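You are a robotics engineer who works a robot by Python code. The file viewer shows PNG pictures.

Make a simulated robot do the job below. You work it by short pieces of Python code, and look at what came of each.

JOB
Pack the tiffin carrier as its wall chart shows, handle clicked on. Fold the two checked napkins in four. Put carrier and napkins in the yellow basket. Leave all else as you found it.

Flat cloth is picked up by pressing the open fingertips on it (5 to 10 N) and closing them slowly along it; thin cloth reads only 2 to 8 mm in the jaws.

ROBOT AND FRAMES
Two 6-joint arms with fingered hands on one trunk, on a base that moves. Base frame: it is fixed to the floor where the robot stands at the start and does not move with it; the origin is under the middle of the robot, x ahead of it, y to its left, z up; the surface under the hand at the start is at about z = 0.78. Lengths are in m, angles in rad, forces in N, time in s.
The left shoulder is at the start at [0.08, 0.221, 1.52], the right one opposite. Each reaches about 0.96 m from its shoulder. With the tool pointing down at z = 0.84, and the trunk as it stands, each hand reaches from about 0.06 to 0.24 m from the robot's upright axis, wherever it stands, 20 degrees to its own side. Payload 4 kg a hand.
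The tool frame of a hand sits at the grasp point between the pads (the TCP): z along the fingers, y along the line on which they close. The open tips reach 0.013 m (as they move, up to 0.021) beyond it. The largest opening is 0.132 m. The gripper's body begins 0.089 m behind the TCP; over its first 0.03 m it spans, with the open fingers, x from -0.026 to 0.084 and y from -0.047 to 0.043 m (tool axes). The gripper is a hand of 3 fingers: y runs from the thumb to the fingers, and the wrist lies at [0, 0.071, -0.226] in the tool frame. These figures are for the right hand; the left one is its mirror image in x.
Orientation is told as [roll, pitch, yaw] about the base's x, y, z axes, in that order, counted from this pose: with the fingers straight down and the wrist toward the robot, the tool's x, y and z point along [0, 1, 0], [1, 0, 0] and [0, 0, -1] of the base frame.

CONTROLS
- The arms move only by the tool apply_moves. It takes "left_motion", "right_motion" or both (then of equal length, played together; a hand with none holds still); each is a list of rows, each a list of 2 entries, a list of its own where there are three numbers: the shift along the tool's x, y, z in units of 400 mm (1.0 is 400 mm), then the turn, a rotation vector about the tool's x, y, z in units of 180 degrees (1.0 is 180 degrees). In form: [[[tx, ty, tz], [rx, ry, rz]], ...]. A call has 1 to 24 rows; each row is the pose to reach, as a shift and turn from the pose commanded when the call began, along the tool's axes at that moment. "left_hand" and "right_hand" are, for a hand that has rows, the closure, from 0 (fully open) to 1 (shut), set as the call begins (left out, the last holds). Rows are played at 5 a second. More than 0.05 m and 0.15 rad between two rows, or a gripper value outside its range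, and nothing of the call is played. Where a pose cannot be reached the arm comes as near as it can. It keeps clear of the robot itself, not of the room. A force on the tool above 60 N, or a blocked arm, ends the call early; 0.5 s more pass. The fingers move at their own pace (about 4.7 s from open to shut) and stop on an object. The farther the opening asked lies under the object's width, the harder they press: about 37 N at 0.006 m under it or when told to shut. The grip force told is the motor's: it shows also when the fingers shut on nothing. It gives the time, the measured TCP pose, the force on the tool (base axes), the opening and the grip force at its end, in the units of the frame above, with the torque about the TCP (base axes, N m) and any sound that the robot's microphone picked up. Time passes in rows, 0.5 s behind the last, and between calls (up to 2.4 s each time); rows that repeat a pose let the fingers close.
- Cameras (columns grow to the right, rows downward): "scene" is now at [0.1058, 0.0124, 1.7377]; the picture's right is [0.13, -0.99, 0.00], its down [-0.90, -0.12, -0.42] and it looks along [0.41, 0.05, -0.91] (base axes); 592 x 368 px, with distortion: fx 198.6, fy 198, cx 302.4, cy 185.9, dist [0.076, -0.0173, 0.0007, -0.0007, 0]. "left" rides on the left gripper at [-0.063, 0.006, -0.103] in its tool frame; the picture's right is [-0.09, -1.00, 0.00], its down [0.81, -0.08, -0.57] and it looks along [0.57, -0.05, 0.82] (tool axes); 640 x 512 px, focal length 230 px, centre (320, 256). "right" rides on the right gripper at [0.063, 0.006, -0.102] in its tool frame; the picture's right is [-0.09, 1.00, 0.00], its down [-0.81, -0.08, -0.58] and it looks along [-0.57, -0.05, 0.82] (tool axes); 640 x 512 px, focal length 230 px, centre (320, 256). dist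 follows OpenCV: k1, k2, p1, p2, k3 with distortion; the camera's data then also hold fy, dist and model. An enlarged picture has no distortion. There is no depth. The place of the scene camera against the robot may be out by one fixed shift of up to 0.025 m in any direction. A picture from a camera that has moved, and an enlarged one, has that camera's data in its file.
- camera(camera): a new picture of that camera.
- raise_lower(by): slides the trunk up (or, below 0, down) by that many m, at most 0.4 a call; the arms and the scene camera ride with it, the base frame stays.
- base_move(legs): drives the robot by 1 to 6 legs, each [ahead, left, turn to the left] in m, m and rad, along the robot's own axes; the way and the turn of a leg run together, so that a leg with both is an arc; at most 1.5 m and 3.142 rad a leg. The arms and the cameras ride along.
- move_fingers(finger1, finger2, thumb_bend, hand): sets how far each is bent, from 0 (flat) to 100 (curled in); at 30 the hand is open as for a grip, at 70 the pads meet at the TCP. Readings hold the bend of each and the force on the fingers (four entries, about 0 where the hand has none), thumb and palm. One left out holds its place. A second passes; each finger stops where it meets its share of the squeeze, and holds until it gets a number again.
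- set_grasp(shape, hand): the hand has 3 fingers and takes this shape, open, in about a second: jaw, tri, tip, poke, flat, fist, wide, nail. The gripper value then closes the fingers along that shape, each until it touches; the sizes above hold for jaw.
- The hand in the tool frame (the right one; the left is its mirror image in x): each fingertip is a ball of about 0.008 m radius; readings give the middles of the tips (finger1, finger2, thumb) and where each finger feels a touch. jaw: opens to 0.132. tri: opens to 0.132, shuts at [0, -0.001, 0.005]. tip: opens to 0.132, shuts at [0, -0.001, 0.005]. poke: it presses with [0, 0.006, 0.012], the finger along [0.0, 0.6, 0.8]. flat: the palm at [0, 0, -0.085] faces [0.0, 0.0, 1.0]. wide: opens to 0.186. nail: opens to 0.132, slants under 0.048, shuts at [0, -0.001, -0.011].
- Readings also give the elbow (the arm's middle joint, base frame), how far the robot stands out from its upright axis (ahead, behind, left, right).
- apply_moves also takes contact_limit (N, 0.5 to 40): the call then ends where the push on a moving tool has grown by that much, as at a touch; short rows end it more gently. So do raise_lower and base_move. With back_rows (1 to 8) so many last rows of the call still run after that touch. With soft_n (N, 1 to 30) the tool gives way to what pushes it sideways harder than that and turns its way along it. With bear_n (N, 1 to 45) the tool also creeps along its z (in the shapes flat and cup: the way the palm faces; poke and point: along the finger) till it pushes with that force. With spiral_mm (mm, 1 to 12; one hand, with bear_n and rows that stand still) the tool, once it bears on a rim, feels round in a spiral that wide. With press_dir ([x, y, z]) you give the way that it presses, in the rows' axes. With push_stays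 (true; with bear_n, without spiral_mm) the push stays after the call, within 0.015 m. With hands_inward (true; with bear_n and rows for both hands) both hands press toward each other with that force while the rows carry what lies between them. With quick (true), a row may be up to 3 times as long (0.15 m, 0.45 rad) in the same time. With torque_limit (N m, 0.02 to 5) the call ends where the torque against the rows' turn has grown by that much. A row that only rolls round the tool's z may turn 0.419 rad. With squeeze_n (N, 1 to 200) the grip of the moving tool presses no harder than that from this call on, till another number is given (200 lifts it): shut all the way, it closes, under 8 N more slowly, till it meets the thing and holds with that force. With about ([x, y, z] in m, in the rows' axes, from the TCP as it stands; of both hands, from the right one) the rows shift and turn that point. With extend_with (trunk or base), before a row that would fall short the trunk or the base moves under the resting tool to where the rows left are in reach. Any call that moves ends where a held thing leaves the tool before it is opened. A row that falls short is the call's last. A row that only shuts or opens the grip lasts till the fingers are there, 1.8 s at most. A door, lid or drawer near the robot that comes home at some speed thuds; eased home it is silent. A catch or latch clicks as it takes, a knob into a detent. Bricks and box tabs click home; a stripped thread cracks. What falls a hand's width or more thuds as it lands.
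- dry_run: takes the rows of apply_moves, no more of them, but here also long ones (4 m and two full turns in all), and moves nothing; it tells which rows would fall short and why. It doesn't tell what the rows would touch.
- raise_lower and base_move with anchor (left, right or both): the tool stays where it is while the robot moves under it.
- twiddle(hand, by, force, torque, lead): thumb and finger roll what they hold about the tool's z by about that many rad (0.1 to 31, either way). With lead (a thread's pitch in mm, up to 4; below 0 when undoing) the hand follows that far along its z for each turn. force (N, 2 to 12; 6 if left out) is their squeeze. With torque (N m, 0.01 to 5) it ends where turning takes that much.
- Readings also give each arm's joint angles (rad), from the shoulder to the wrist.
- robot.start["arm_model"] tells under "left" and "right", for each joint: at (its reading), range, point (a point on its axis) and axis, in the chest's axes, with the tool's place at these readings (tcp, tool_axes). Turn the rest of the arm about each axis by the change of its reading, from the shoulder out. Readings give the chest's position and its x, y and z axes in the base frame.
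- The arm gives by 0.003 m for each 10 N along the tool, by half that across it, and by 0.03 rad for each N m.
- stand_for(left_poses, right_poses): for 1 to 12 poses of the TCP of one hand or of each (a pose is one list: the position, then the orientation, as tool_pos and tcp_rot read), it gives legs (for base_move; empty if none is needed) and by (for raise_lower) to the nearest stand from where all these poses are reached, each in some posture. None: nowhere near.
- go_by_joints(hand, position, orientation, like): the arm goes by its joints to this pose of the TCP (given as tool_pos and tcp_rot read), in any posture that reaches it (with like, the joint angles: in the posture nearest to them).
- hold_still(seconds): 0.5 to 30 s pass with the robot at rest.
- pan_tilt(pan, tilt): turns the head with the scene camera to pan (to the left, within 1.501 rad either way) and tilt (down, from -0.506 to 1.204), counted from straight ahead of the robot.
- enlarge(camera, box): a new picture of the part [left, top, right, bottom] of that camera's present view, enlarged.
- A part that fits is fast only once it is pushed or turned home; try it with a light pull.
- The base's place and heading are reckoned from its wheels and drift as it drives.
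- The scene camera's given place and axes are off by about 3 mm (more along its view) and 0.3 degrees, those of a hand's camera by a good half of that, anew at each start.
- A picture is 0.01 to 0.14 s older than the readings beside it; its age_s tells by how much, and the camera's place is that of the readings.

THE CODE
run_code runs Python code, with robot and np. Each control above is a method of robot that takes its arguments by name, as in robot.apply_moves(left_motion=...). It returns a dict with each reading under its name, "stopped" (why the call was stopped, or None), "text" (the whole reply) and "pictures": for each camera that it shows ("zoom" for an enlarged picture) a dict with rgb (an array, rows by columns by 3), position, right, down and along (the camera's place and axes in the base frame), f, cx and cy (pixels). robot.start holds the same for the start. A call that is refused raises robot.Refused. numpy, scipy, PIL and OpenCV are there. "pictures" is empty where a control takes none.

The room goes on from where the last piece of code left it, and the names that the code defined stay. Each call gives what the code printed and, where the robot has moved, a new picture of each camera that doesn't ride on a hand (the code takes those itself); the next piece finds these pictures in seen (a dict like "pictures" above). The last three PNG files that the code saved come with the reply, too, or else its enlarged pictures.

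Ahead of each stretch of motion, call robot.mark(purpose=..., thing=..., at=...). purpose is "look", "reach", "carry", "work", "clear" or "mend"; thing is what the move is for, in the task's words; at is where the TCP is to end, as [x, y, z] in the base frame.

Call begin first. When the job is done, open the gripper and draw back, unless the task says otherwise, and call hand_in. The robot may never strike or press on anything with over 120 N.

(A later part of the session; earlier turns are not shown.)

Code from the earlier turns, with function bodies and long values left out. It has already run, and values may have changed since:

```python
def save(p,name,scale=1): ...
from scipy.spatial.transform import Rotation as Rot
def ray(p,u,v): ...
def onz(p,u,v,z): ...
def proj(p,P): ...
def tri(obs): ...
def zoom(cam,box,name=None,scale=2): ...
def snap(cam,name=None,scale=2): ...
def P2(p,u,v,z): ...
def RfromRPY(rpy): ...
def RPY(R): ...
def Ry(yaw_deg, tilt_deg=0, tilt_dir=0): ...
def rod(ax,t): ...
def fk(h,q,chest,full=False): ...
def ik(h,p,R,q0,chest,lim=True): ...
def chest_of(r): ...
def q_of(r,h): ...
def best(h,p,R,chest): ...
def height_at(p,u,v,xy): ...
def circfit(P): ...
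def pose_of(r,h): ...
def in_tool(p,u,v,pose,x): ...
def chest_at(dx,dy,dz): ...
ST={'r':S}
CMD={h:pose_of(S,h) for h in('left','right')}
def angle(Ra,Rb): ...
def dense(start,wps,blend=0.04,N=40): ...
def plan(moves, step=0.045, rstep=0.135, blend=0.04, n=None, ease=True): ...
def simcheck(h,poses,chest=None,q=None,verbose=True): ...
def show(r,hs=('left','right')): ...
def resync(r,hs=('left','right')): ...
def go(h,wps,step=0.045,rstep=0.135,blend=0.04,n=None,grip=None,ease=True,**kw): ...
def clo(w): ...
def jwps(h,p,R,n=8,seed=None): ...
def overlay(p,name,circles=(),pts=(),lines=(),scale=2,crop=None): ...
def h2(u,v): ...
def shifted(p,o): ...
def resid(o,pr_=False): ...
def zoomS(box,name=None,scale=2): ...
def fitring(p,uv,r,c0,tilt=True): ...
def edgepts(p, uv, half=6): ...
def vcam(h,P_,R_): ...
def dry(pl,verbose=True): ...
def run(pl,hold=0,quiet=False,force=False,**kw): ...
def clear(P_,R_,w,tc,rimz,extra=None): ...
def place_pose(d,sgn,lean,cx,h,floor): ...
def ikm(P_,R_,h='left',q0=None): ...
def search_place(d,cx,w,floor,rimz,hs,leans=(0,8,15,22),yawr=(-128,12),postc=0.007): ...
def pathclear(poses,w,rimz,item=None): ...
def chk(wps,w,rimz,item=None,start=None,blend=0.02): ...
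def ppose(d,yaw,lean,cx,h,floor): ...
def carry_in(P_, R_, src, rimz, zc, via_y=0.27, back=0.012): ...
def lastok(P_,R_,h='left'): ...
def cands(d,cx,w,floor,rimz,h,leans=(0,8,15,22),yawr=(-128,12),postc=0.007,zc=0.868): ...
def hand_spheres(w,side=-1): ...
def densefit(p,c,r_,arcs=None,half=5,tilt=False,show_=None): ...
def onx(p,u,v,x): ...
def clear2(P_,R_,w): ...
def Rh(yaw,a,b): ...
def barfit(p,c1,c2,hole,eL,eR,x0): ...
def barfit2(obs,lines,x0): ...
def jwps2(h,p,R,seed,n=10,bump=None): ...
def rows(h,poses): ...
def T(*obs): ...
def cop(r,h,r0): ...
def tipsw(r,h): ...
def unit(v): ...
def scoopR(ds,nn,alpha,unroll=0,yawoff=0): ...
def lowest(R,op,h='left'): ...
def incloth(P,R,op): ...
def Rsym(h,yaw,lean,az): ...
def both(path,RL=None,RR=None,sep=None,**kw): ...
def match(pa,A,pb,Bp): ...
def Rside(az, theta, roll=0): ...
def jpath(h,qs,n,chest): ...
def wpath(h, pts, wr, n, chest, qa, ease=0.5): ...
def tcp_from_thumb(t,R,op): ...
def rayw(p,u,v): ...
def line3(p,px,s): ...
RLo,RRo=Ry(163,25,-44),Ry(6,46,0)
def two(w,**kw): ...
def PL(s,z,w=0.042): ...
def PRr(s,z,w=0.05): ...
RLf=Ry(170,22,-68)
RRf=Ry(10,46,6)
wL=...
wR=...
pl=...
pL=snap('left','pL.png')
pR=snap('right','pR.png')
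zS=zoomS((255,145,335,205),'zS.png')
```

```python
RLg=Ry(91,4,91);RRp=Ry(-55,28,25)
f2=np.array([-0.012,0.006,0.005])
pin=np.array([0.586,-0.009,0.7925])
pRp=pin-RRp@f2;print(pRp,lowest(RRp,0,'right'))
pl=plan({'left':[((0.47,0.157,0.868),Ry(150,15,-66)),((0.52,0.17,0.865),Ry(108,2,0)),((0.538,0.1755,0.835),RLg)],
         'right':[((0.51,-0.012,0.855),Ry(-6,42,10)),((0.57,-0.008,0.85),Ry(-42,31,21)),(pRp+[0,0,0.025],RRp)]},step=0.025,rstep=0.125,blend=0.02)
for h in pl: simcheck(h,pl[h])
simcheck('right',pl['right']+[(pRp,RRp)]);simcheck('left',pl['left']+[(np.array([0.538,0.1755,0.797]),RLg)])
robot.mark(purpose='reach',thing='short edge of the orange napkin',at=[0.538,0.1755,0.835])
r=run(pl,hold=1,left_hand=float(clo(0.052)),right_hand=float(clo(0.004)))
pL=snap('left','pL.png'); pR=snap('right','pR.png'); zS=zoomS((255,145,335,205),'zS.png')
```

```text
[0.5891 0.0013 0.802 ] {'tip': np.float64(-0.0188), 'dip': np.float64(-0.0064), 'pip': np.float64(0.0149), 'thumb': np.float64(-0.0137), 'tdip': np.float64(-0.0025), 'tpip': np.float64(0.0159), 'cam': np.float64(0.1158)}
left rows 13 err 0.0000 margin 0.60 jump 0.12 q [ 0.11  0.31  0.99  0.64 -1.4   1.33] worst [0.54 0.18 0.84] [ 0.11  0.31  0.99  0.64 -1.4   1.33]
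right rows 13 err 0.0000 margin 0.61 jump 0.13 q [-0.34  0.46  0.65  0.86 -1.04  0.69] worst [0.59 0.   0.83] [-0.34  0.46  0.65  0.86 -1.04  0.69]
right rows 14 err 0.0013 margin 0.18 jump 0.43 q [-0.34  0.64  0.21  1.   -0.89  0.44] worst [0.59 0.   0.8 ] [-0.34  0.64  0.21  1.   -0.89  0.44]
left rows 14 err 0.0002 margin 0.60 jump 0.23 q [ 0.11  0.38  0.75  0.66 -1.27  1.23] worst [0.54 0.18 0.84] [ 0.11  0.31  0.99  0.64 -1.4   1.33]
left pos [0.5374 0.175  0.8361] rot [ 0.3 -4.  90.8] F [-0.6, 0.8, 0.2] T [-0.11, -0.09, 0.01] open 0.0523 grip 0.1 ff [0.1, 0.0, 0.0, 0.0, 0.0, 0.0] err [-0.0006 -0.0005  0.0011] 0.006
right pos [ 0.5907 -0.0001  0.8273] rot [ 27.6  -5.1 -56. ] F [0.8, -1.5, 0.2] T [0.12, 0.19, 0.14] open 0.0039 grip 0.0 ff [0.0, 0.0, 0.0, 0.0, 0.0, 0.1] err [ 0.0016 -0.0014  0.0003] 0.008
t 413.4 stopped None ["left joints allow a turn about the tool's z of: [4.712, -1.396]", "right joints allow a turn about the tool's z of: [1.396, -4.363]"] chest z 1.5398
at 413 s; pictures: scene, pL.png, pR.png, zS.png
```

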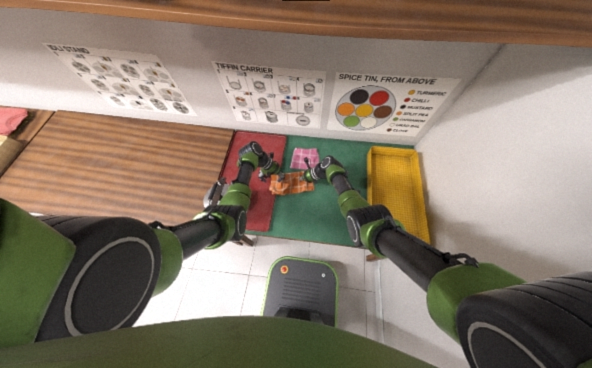

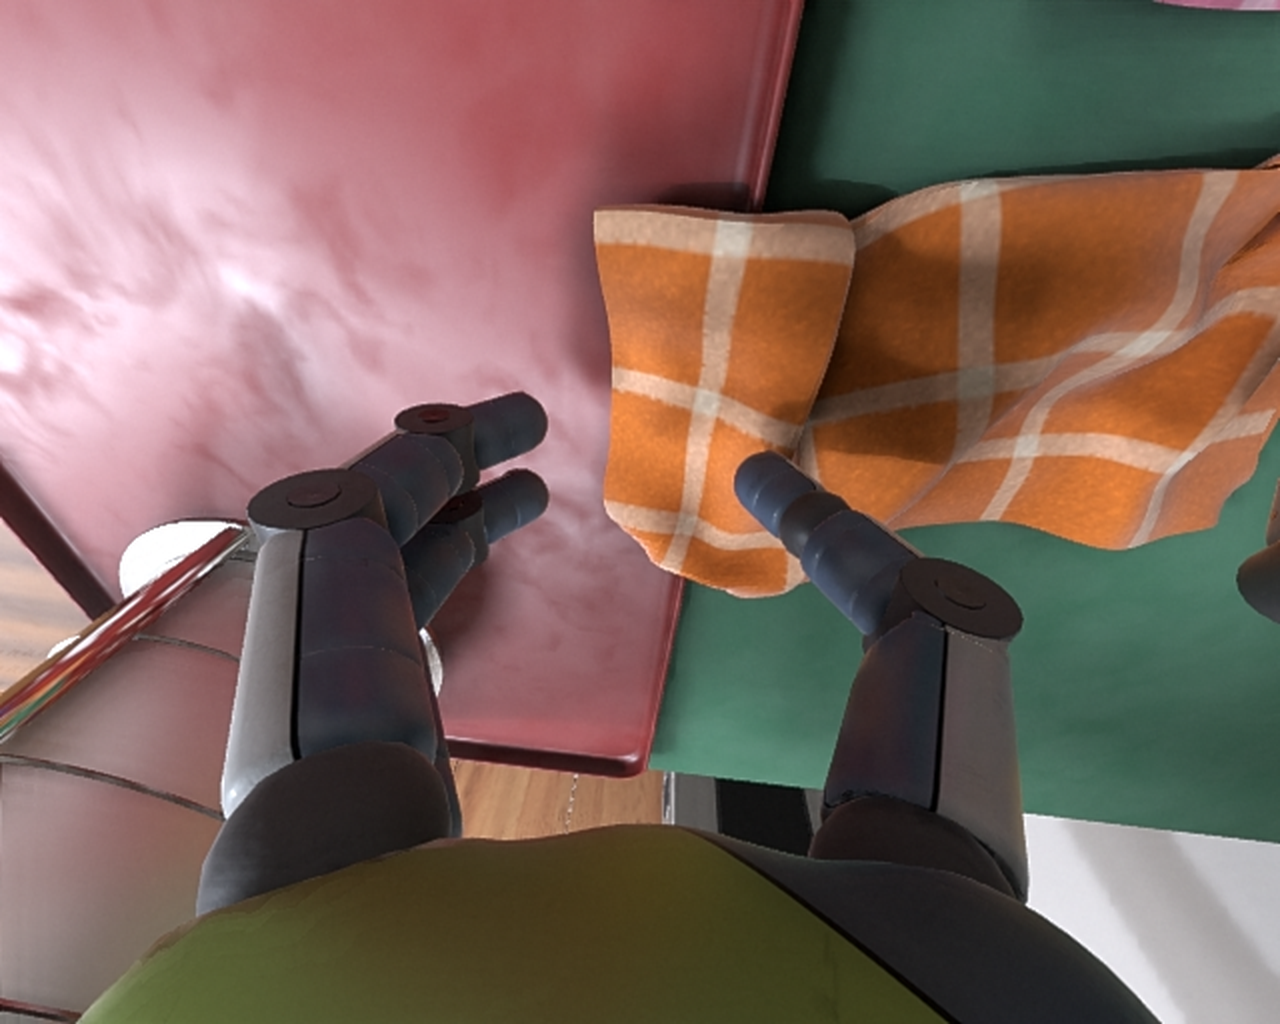

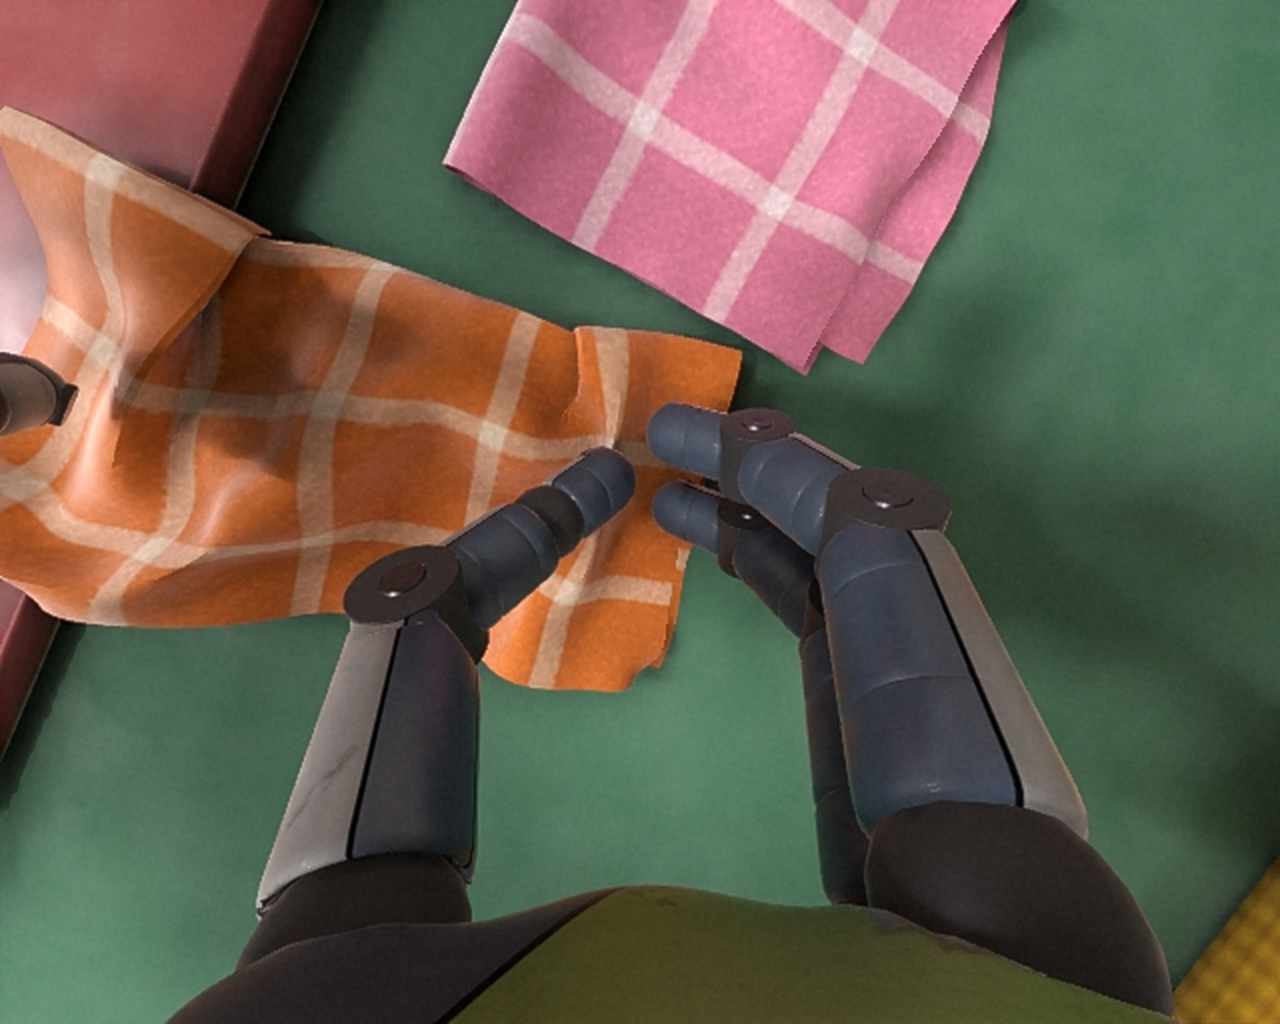

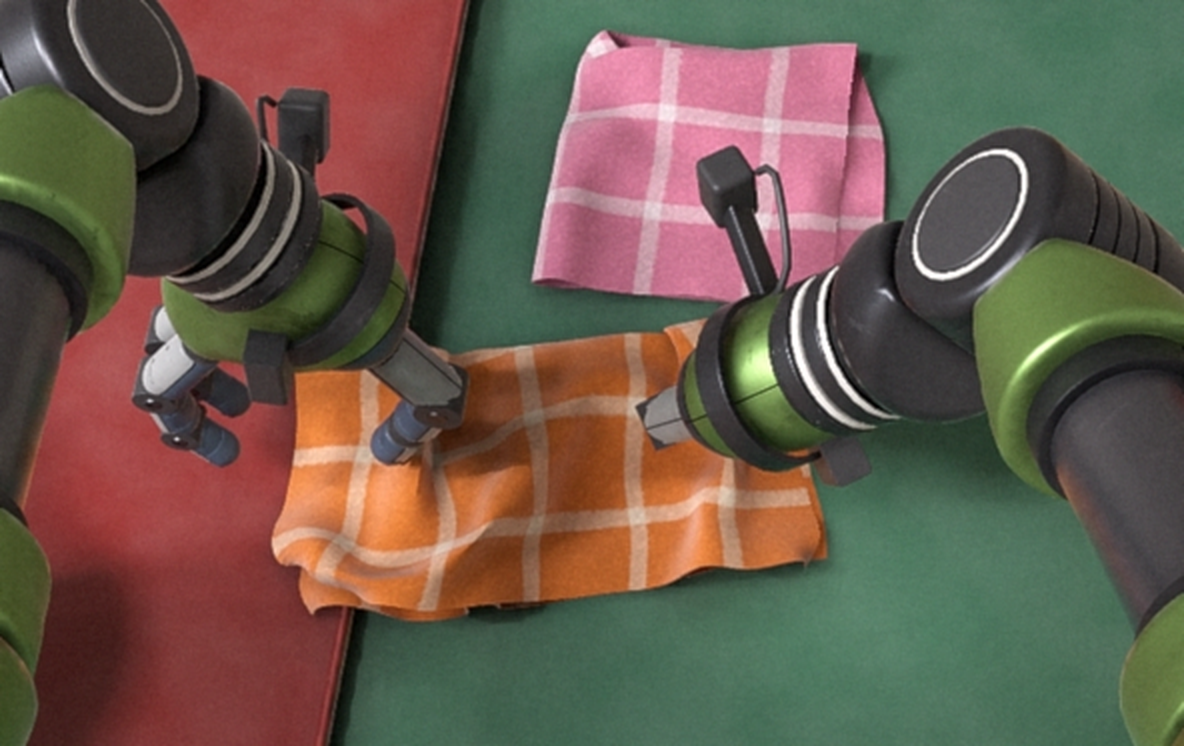

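```python
print(P2(pL,765,205,0.796).round(4),P2(pL,683,585,0.796).round(4),P2(pL,800,10,0.796).round(4),'crest',P2(pL,757,205,0.797).round(4))
print('edge',T((pL,612,378),(zS,296,456)),T((pL,604,505),(zS,273,545)))
robot.mark(purpose='reach',thing='tip up the short edge of the orange napkin',at=[0.539,0.1755,0.7975])
r=go('left',[((0.539,0.1755,0.7975),RLg)],step=0.008,contact_limit=4.0)
print(tipsw(r,'left'))
pL=snap('left','pL.png'); pR=snap('right','pR.png')
```

```text
[0.5993 0.1524 0.796 ] [0.465  0.1515 0.796 ] [0.6336 0.1541 0.796 ] crest [0.5991 0.1545 0.797 ]
edge (array([0.5466, 0.1886, 0.7873]), [0.0002, 0.0002]) (array([0.5004, 0.1876, 0.7957]), [0.0002, 0.0002])
left pos [0.5387 0.175  0.7974] rot [ 0.4 -4.  90.9] F [-0.4, 1.2, 0.9] T [-0.17, -0.05, 0.02] open 0.0525 grip 0.0 ff [0.0, 0.0, 0.0, 0.0, 0.0, 0.0] err [-0.0003 -0.0005 -0.0001] 0.007
t 415.5 stopped None ["left joints allow a turn about the tool's z of: [0.524, -1.396]"] chest z 1.5398
[array([0.5501, 0.2093, 0.7942]), array([0.5263, 0.2088, 0.7951]), array([0.5392, 0.1406, 0.7909])]
at 416 s; pictures: scene, pL.png, pR.png
```

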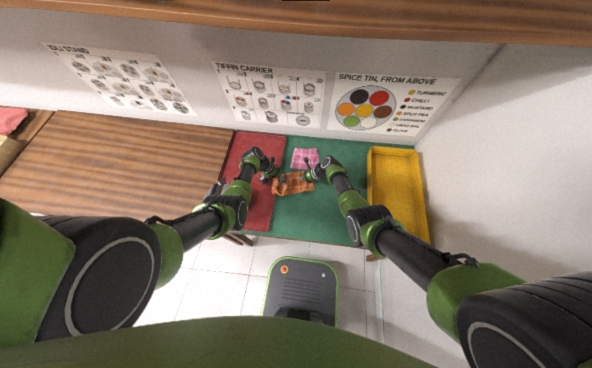

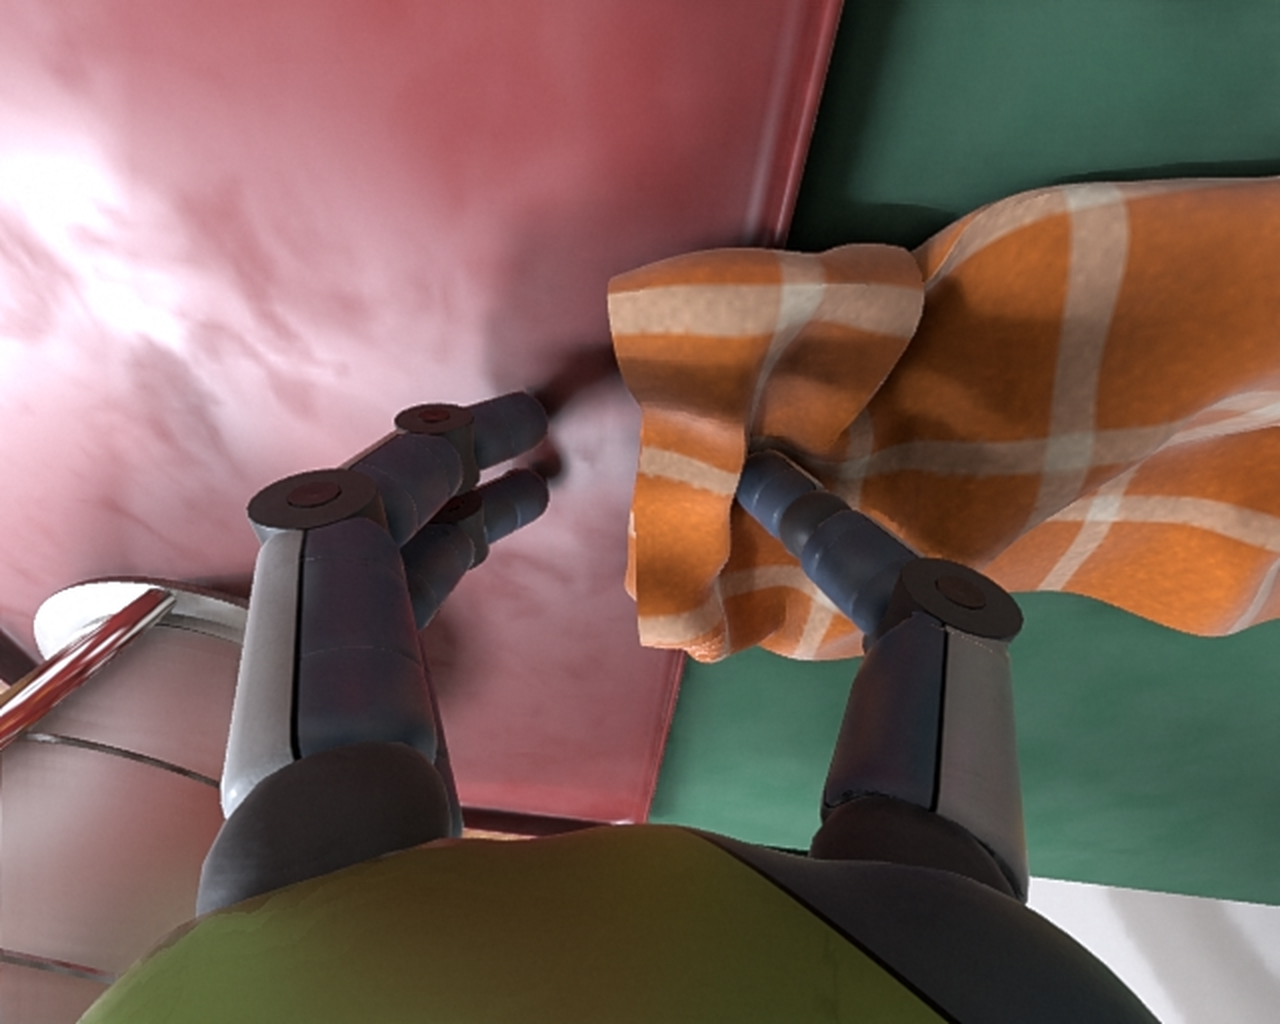

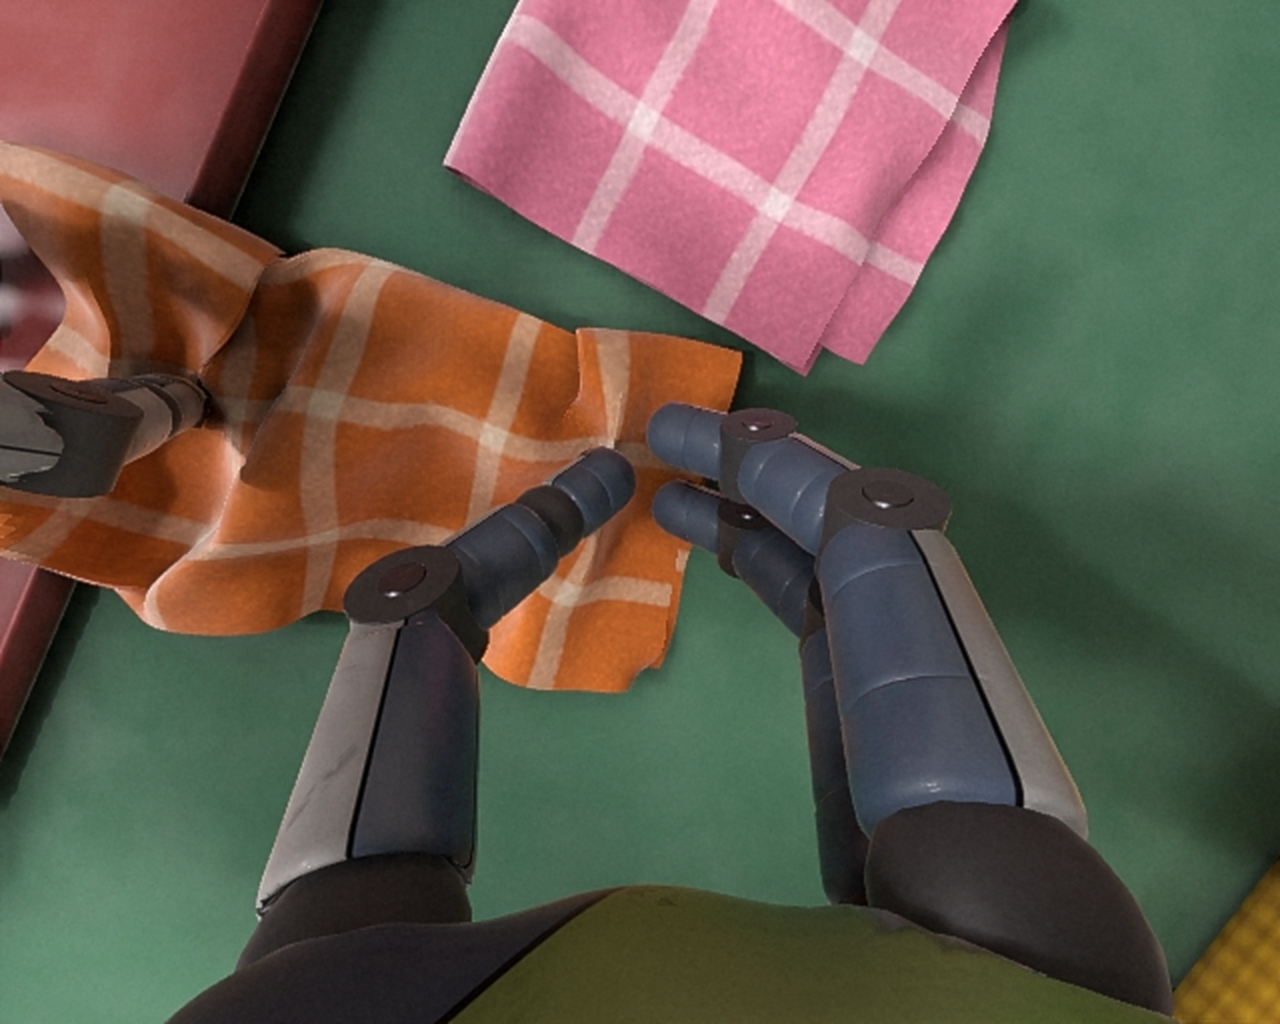

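```python
print(T((pL,640,462),(pR,57,342)))
zL=zoom('left',(260,130,420,340),'zL.png'); zS2=zoomS((262,170,297,200),'zS2.png')
```

```text
(array([0.5407, 0.176 , 0.7919]), [0.0007, 0.0007])
at 416 s; pictures: zL.png, zS2.png
```

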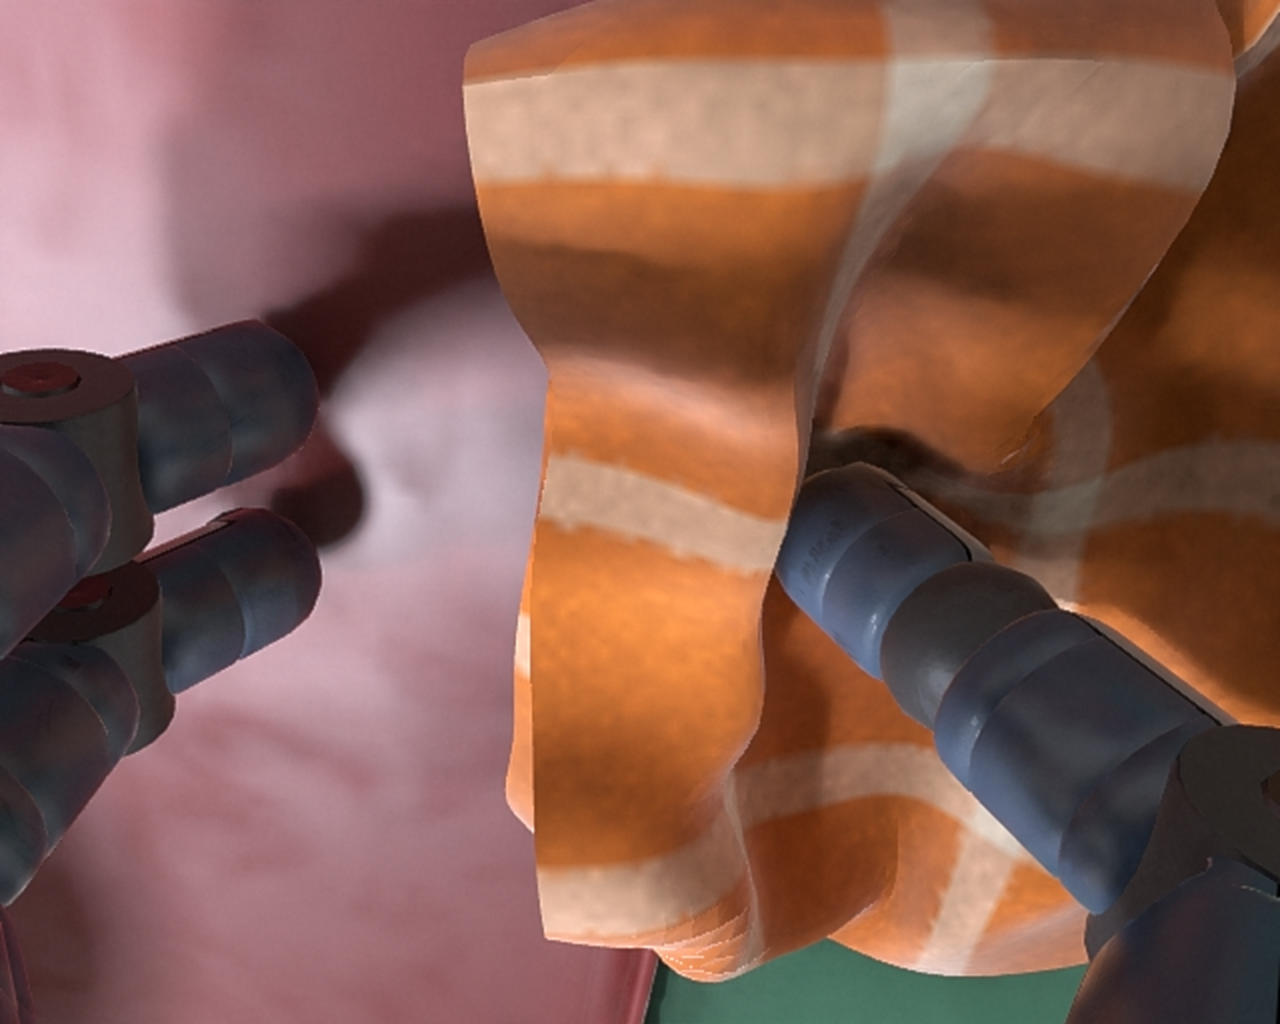

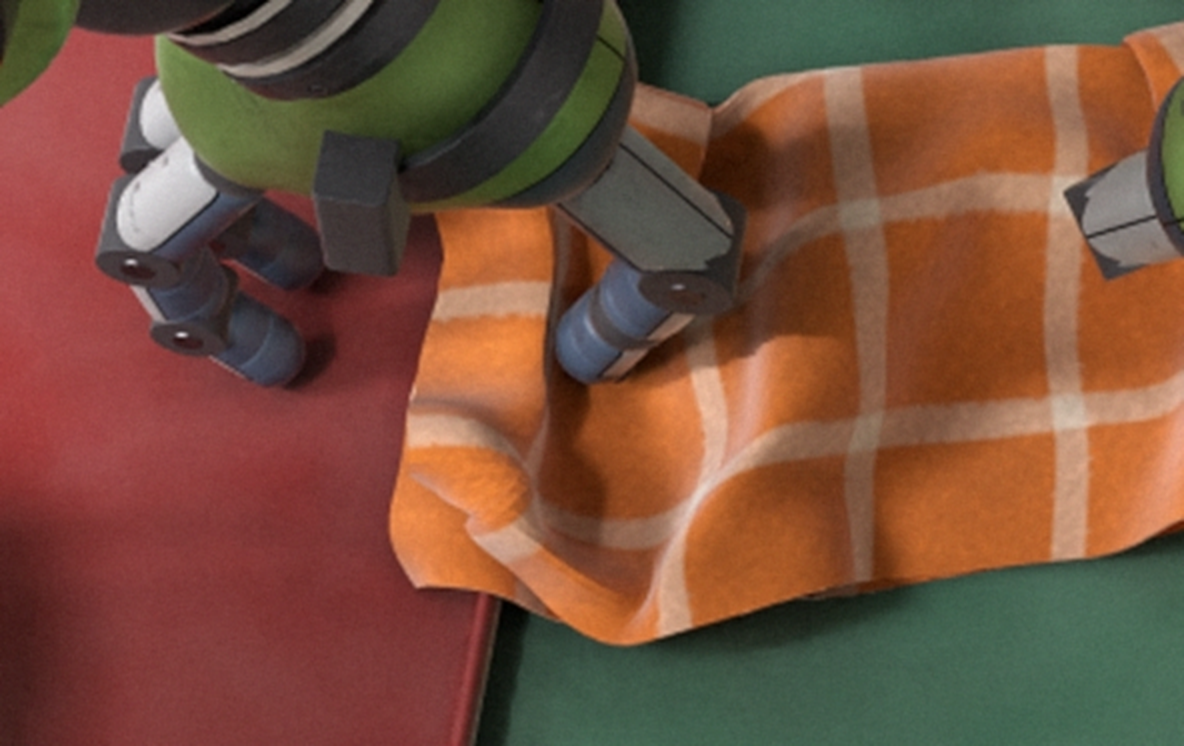

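```python
print('top r4',T((zL,545,485),(zS2,437,302)),T((zL,545,485),(pR,57,342)))
print('top r5',T((zL,543,903),(zS2,408,432)))
print('bot s',T((zL,518,648),(zS2,411,400)))
print('bot corner',T((zL,507,785),(zS2,390,520)))
print('crest r4',T((zL,775,548),(zS2,548,297)))
print('crease',T((zL,464,86),(pR,0,150)))
print('tip shadow',P2(zL,320,505,0.784))
print(r['left_bend'],r['left_fingertips'])
print(robot.start['arm_model'].keys() if hasattr(robot.start['arm_model'],'keys') else '')
```

```text
top r4 (array([0.543 , 0.1756, 0.7931]), [0.0, 0.0]) (array([0.5411, 0.1758, 0.7918]), [0.0011, 0.0011])
top r5 (array([0.5025, 0.1703, 0.8158]), [0.0005, 0.0005])
bot s (array([0.5199, 0.1766, 0.7922]), [0.0002, 0.0002])
bot corner (array([0.4935, 0.1762, 0.7886]), [0.0005, 0.0005])
crest r4 (array([0.5436, 0.1511, 0.8008]), [0.0004, 0.0004])
crease (array([0.5849, 0.1851, 0.8109]), [0.0, 0.0])
tip shadow [0.5313 0.2023 0.784 ]
[54.0, 54.0, 54.0] [[-0.012, 0.0338, 0.0055], [0.0118, 0.0337, 0.0048], [0.0, -0.0348, 0.0041]]
dict_keys(['left', 'right'])
at 416 s; pictures: none, as the robot has not moved
```

```python
def about_pt(p,R,c,rv):
    Q=Rot.from_rotvec(rv).as_matrix(); return c+Q@(p-c),Q@R
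p0,R0_=CMD['left'];Th=p0+R0_@[0,-0.0345,0.004]
p1,R1=about_pt(p0,R0_,Th,[np.radians(-2.2),0,0])
print(p1+R1@[0.012,0.034,0.005])
robot.mark(purpose='reach',thing='get the fingers under the short edge of the orange napkin',at=list(map(float,p1)))
r=run({'left':[(p1,R1)]*2})
r=robot.move_fingers(finger1=73,finger2=73,hand='left');ST['r']=r;show(r,['left']);print(r['left_bend'],tipsw(r,'left'))
zL=zoom('left',(240,130,420,340),'zL.png'); zS2=zoomS((262,170,297,200),'zS2.png')
```

```text
[0.5264 0.2096 0.7923]
left pos [0.5391 0.1755 0.7976] rot [ 0.  -2.2 90.9] F [1.1, 0.9, 4.7] T [0.02, 0.09, -0.02] open 0.0515 grip 0.0 ff [1.3, 2.7, 0.1, 0.1, 0.1, 0.0] err [ 0.0001 -0.0002  0.0014] 0.007
t 417.1 stopped None ["left joints allow a turn about the tool's z of: [0.524, -1.396]"] chest z 1.5399
left pos [0.5393 0.1764 0.7983] rot [ 0.1 -2.4 90.9] F [-0.2, 2.3, 5.7] T [0.17, 0.02, -0.03] open 0.0447 grip 3.2 ff [0.0, 5.9, 0.0, 0.0, 0.1, 0.0] err [0.0003 0.0007 0.0021] 0.011
t 418.1 stopped None [] chest z 1.5399
[60.0, 57.0, 54.0] [array([0.551 , 0.2006, 0.793 ]), array([0.5264, 0.2051, 0.7937]), array([0.5399, 0.1418, 0.7927])]
at 418 s; pictures: scene, zL.png, zS2.png
```

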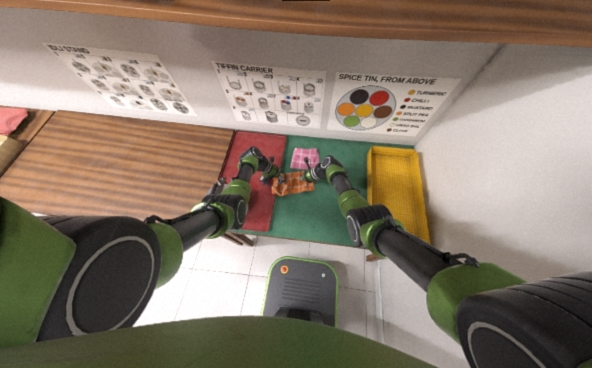

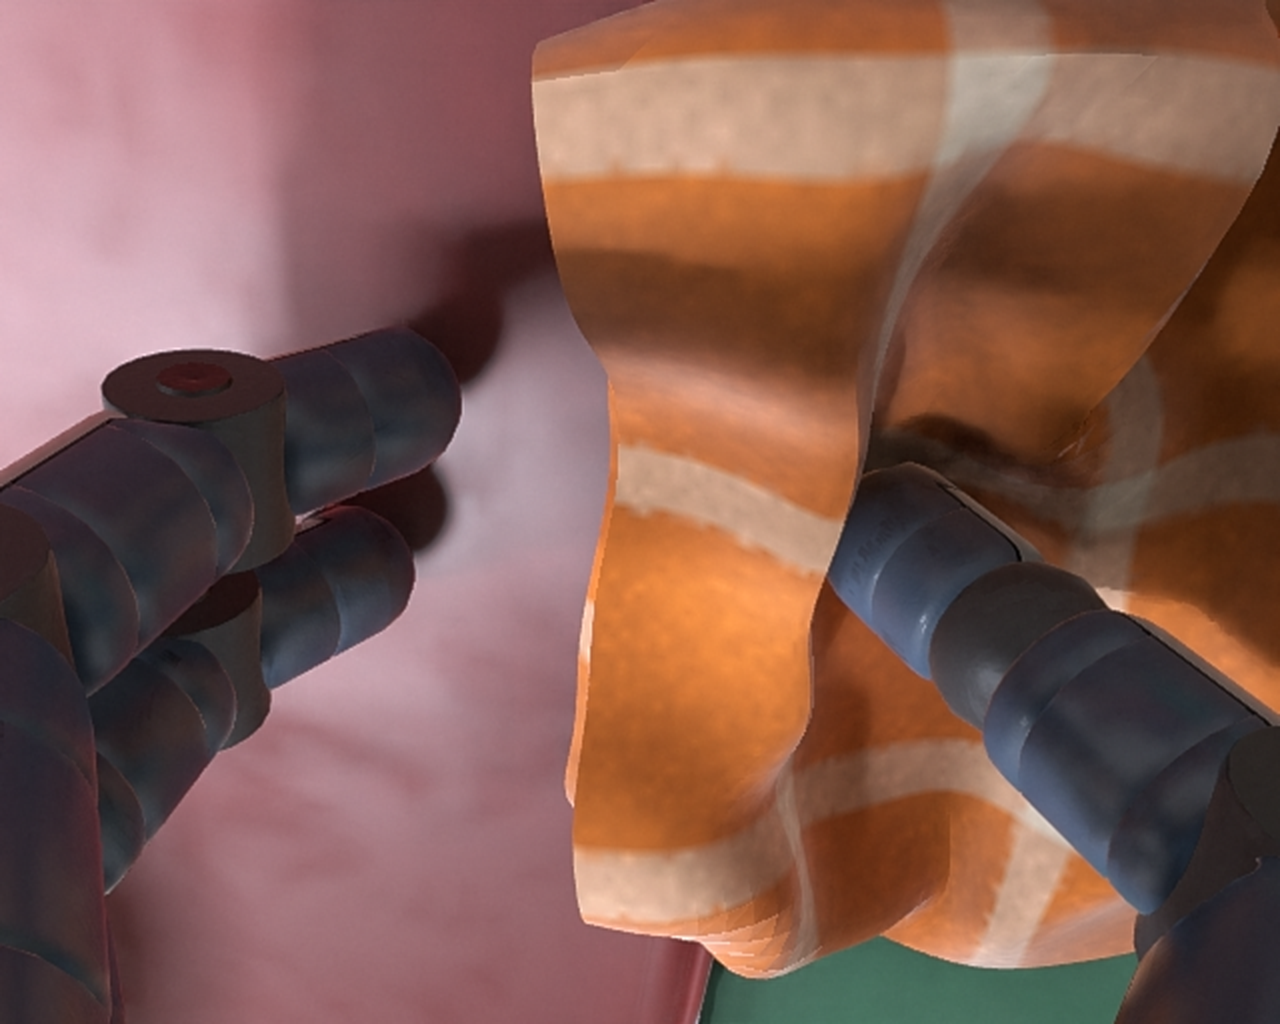

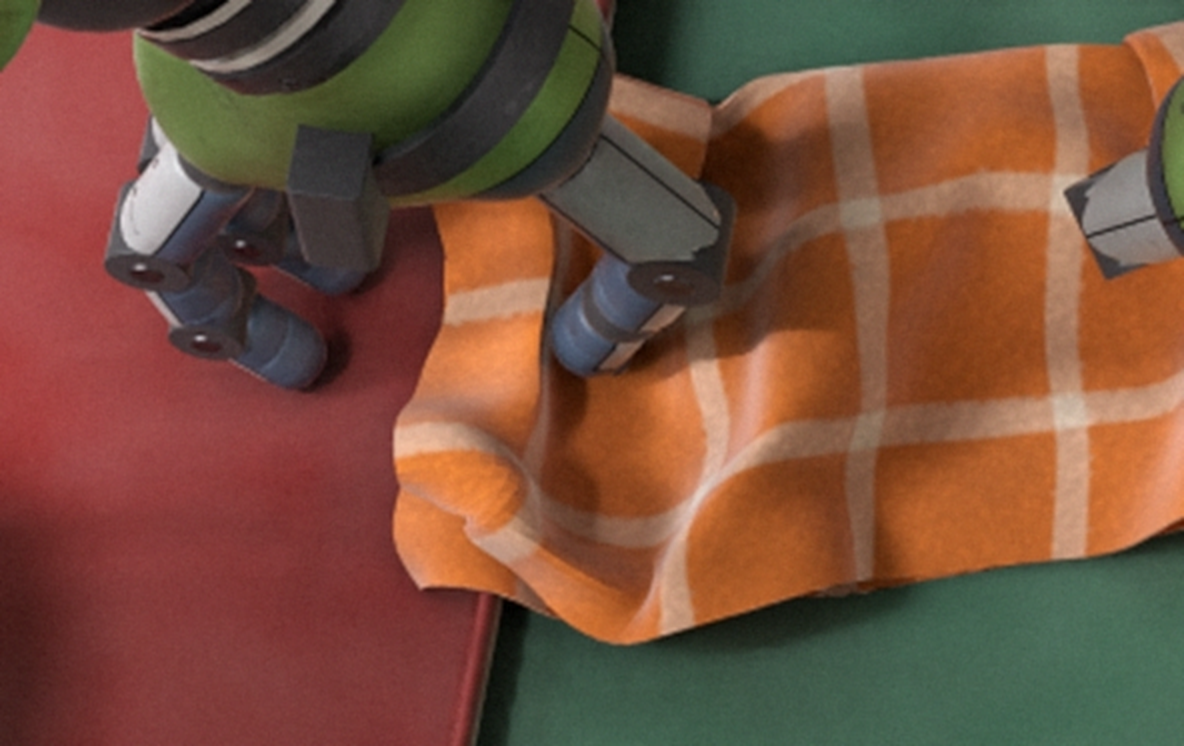

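```python
RLg2=Ry(91,6,91)
def tcp_thumb(t,R): return np.array(t)-R@[0,-0.0348,0.0041]
a=tcp_thumb((0.539,0.140,0.7895),RLg2);b=tcp_thumb((0.539,0.129,0.7895),RLg2)
robot.mark(purpose='mend',thing='draw the orange napkin edge up onto the tray rim',at=list(map(float,b)))
r=run({'left':[(a,RLg2)]*2},left_hand=float(clo(0.052)))
print(tipsw(r,'left'))
```

```text
left pos [0.5379 0.1735 0.7982] rot [ 0.1 -5.9 90.9] F [0.7, 1.6, 4.0] T [-0.32, 0.11, 0.0] open 0.0517 grip 0.1 ff [0.1, 0.1, 0.1, 0.0, 3.2, 0.0] err [-0.0005 -0.0007  0.001 ] 0.003
t 419.1 stopped None ["left joints allow a turn about the tool's z of: [0.698, -1.396]"] chest z 1.5399
[array([0.5495, 0.2089, 0.7969]), array([0.5255, 0.2091, 0.796 ]), array([0.5383, 0.1396, 0.791 ])]
at 419 s; pictures: scene
```

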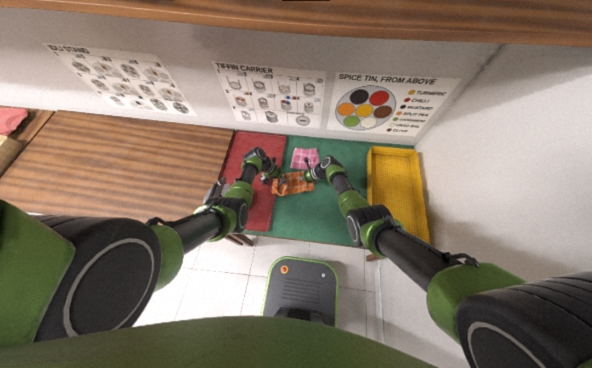

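```python
r=run({'left':[(a+(b-a)*k/3+[0,0,0.0004],RLg2) for k in(1,2,3,3)]})
print(tipsw(r,'left'))
zL=zoom('left',(240,130,420,340),'zL.png'); zS2=zoomS((262,170,297,200),'zS2.png')
```

```text
left pos [0.5378 0.1637 0.798 ] rot [ 0.1 -6.  90.9] F [-0.5, 3.8, 3.2] T [-0.33, -0.03, -0.01] open 0.0523 grip 0.1 ff [0.0, 0.1, 0.0, 0.1, 2.9, 0.0] err [-0.0006  0.0005  0.0004] 0.003
t 420.3 stopped None ["left joints allow a turn about the tool's z of: [0.698, -1.222]"] chest z 1.5399
[array([0.549 , 0.1977, 0.7961]), array([0.5259, 0.1978, 0.7966]), array([0.5374, 0.1289, 0.7906])]
at 420 s; pictures: scene, zL.png, zS2.png
```

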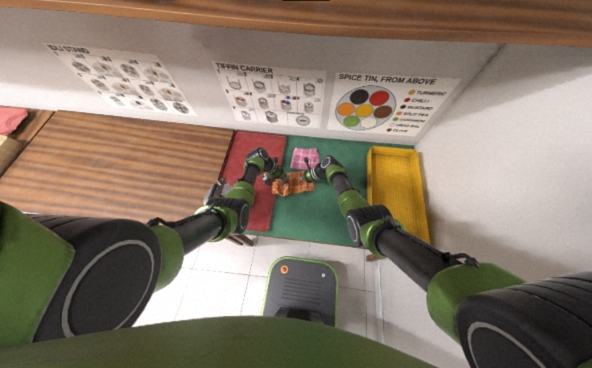

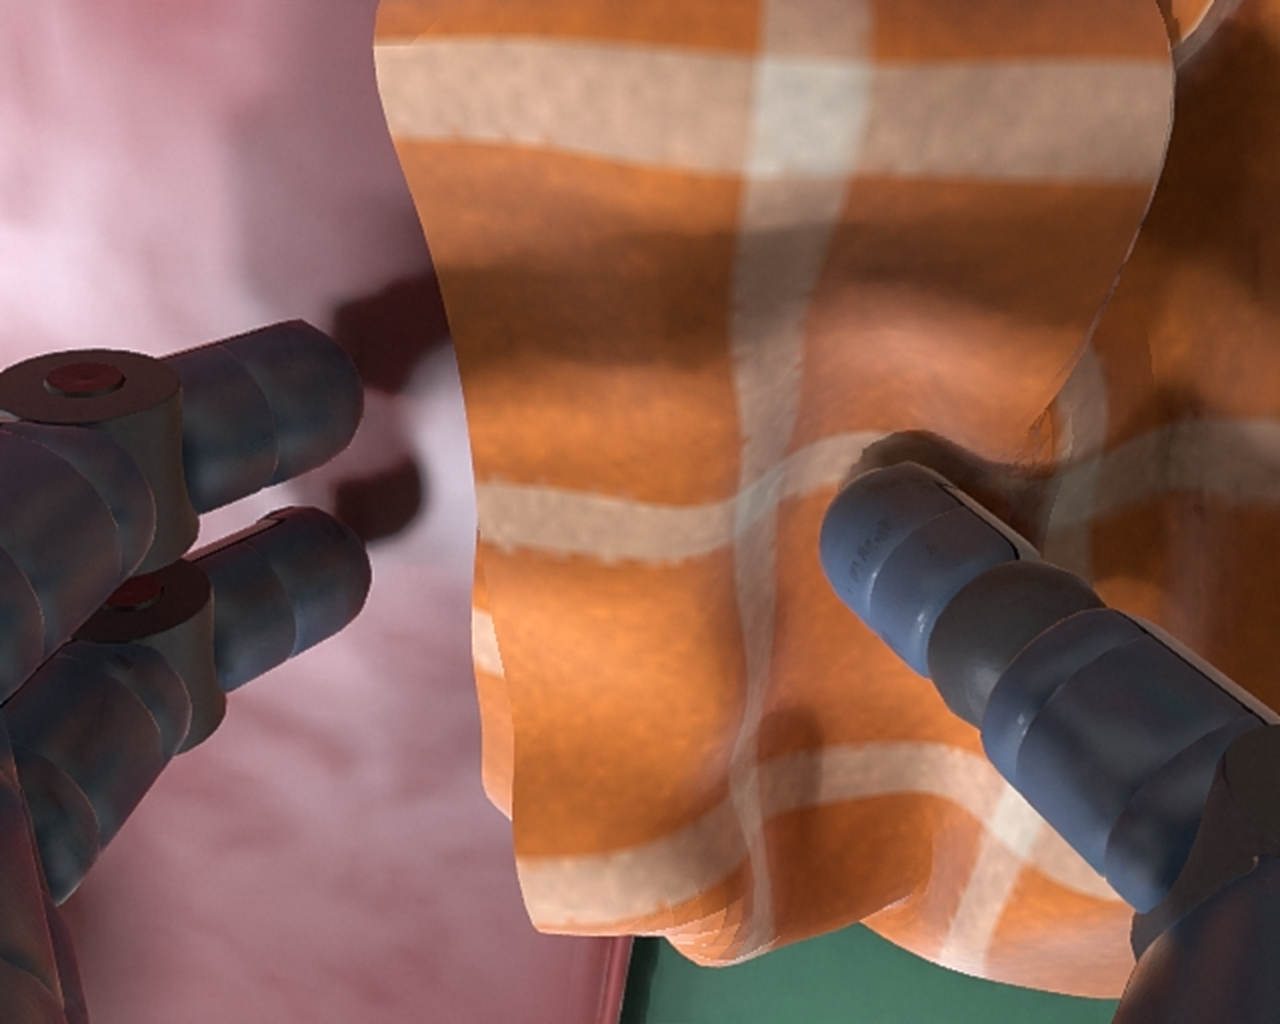

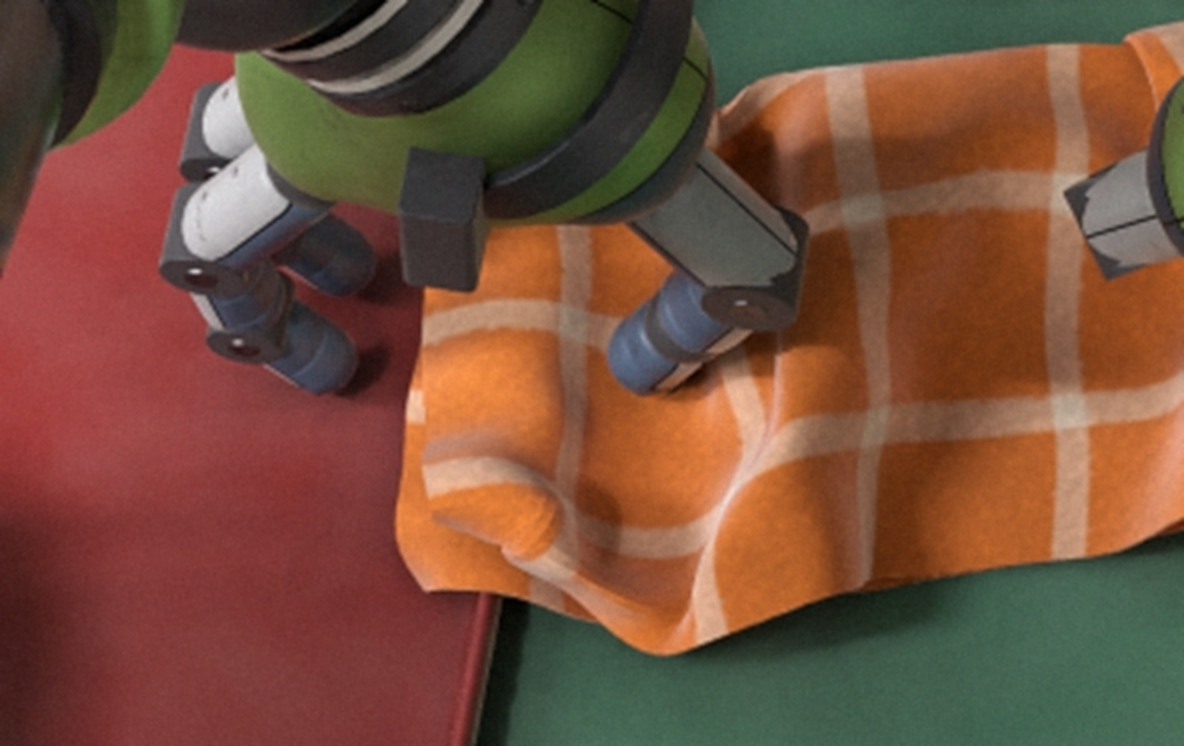

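```python
print('top r4',T((zL,477,512),(zS2,421,331)))
print('top r5',T((zL,526,893),(zS2,425,480)))
print('bot s',T((zL,472,640),(zS2,407,405)))
print('bot corner',T((zL,484,790),(zS2,396,520)))
print('s5 r4',T((zL,757,505),(zS2,571,318)))
pR=snap('right','pR.png')
```

```text
top r4 (array([0.5358, 0.1774, 0.7925]), [0.0005, 0.0005])
top r5 (array([0.4944, 0.166 , 0.8099]), [0.0006, 0.0006])
bot s (array([0.5181, 0.177 , 0.7929]), [0.0005, 0.0005])
bot corner (array([0.4921, 0.1743, 0.7916]), [0.0005, 0.0005])
s5 r4 (array([0.5425, 0.1465, 0.7936]), [0.0, 0.0])
at 420 s; pictures: pR.png
```

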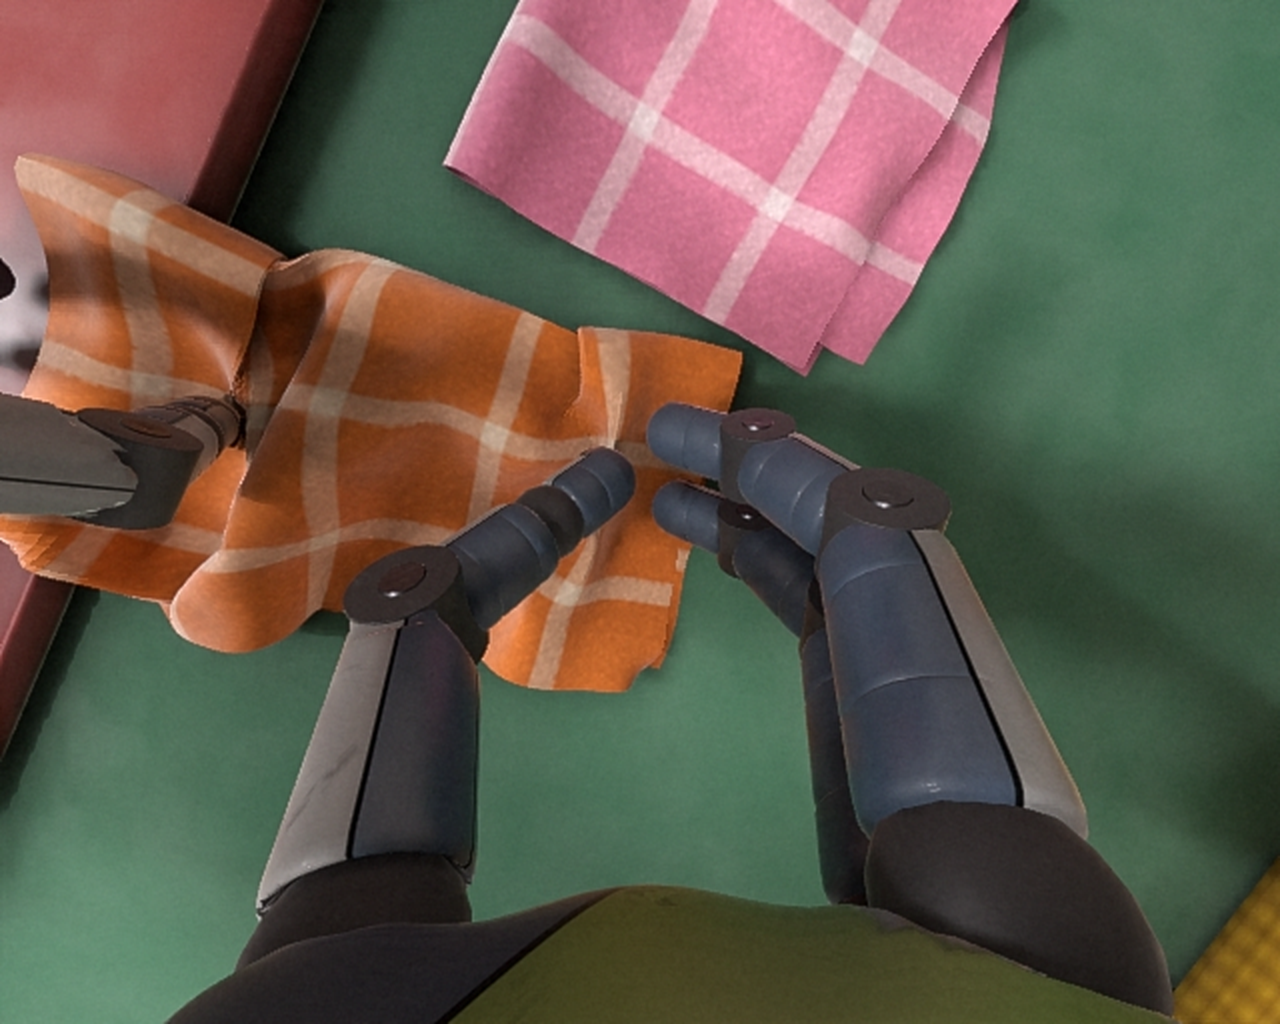

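```python
c=b+np.array([0.001,-0.011,0.0002])
robot.mark(purpose='mend',thing='draw the orange napkin edge up onto the tray rim',at=list(map(float,c)))
r=run({'left':[(b+(c-b)*k/3+[0,0,0.0003],RLg2) for k in(1,2,3,3)]})
print(tipsw(r,'left'))
zL=zoom('left',(240,130,420,340),'zL.png'); zS2=zoomS((262,170,297,200),'zS2.png')
```

```text
left pos [0.5381 0.1532 0.7984] rot [ 0.2 -6.  90.9] F [-0.5, 4.0, 4.3] T [-0.35, 0.07, -0.03] open 0.052 grip 0.0 ff [0.0, 0.0, 0.0, 0.0, 3.1, 0.0] err [-0.0013  0.001   0.0007] 0.004
t 421.4 stopped None ["left joints allow a turn about the tool's z of: [0.698, -1.222]"] chest z 1.5399
[array([0.5493, 0.1872, 0.7965]), array([0.5262, 0.1873, 0.797 ]), array([0.5377, 0.1184, 0.791 ])]
at 421 s; pictures: scene, zL.png, zS2.png
```

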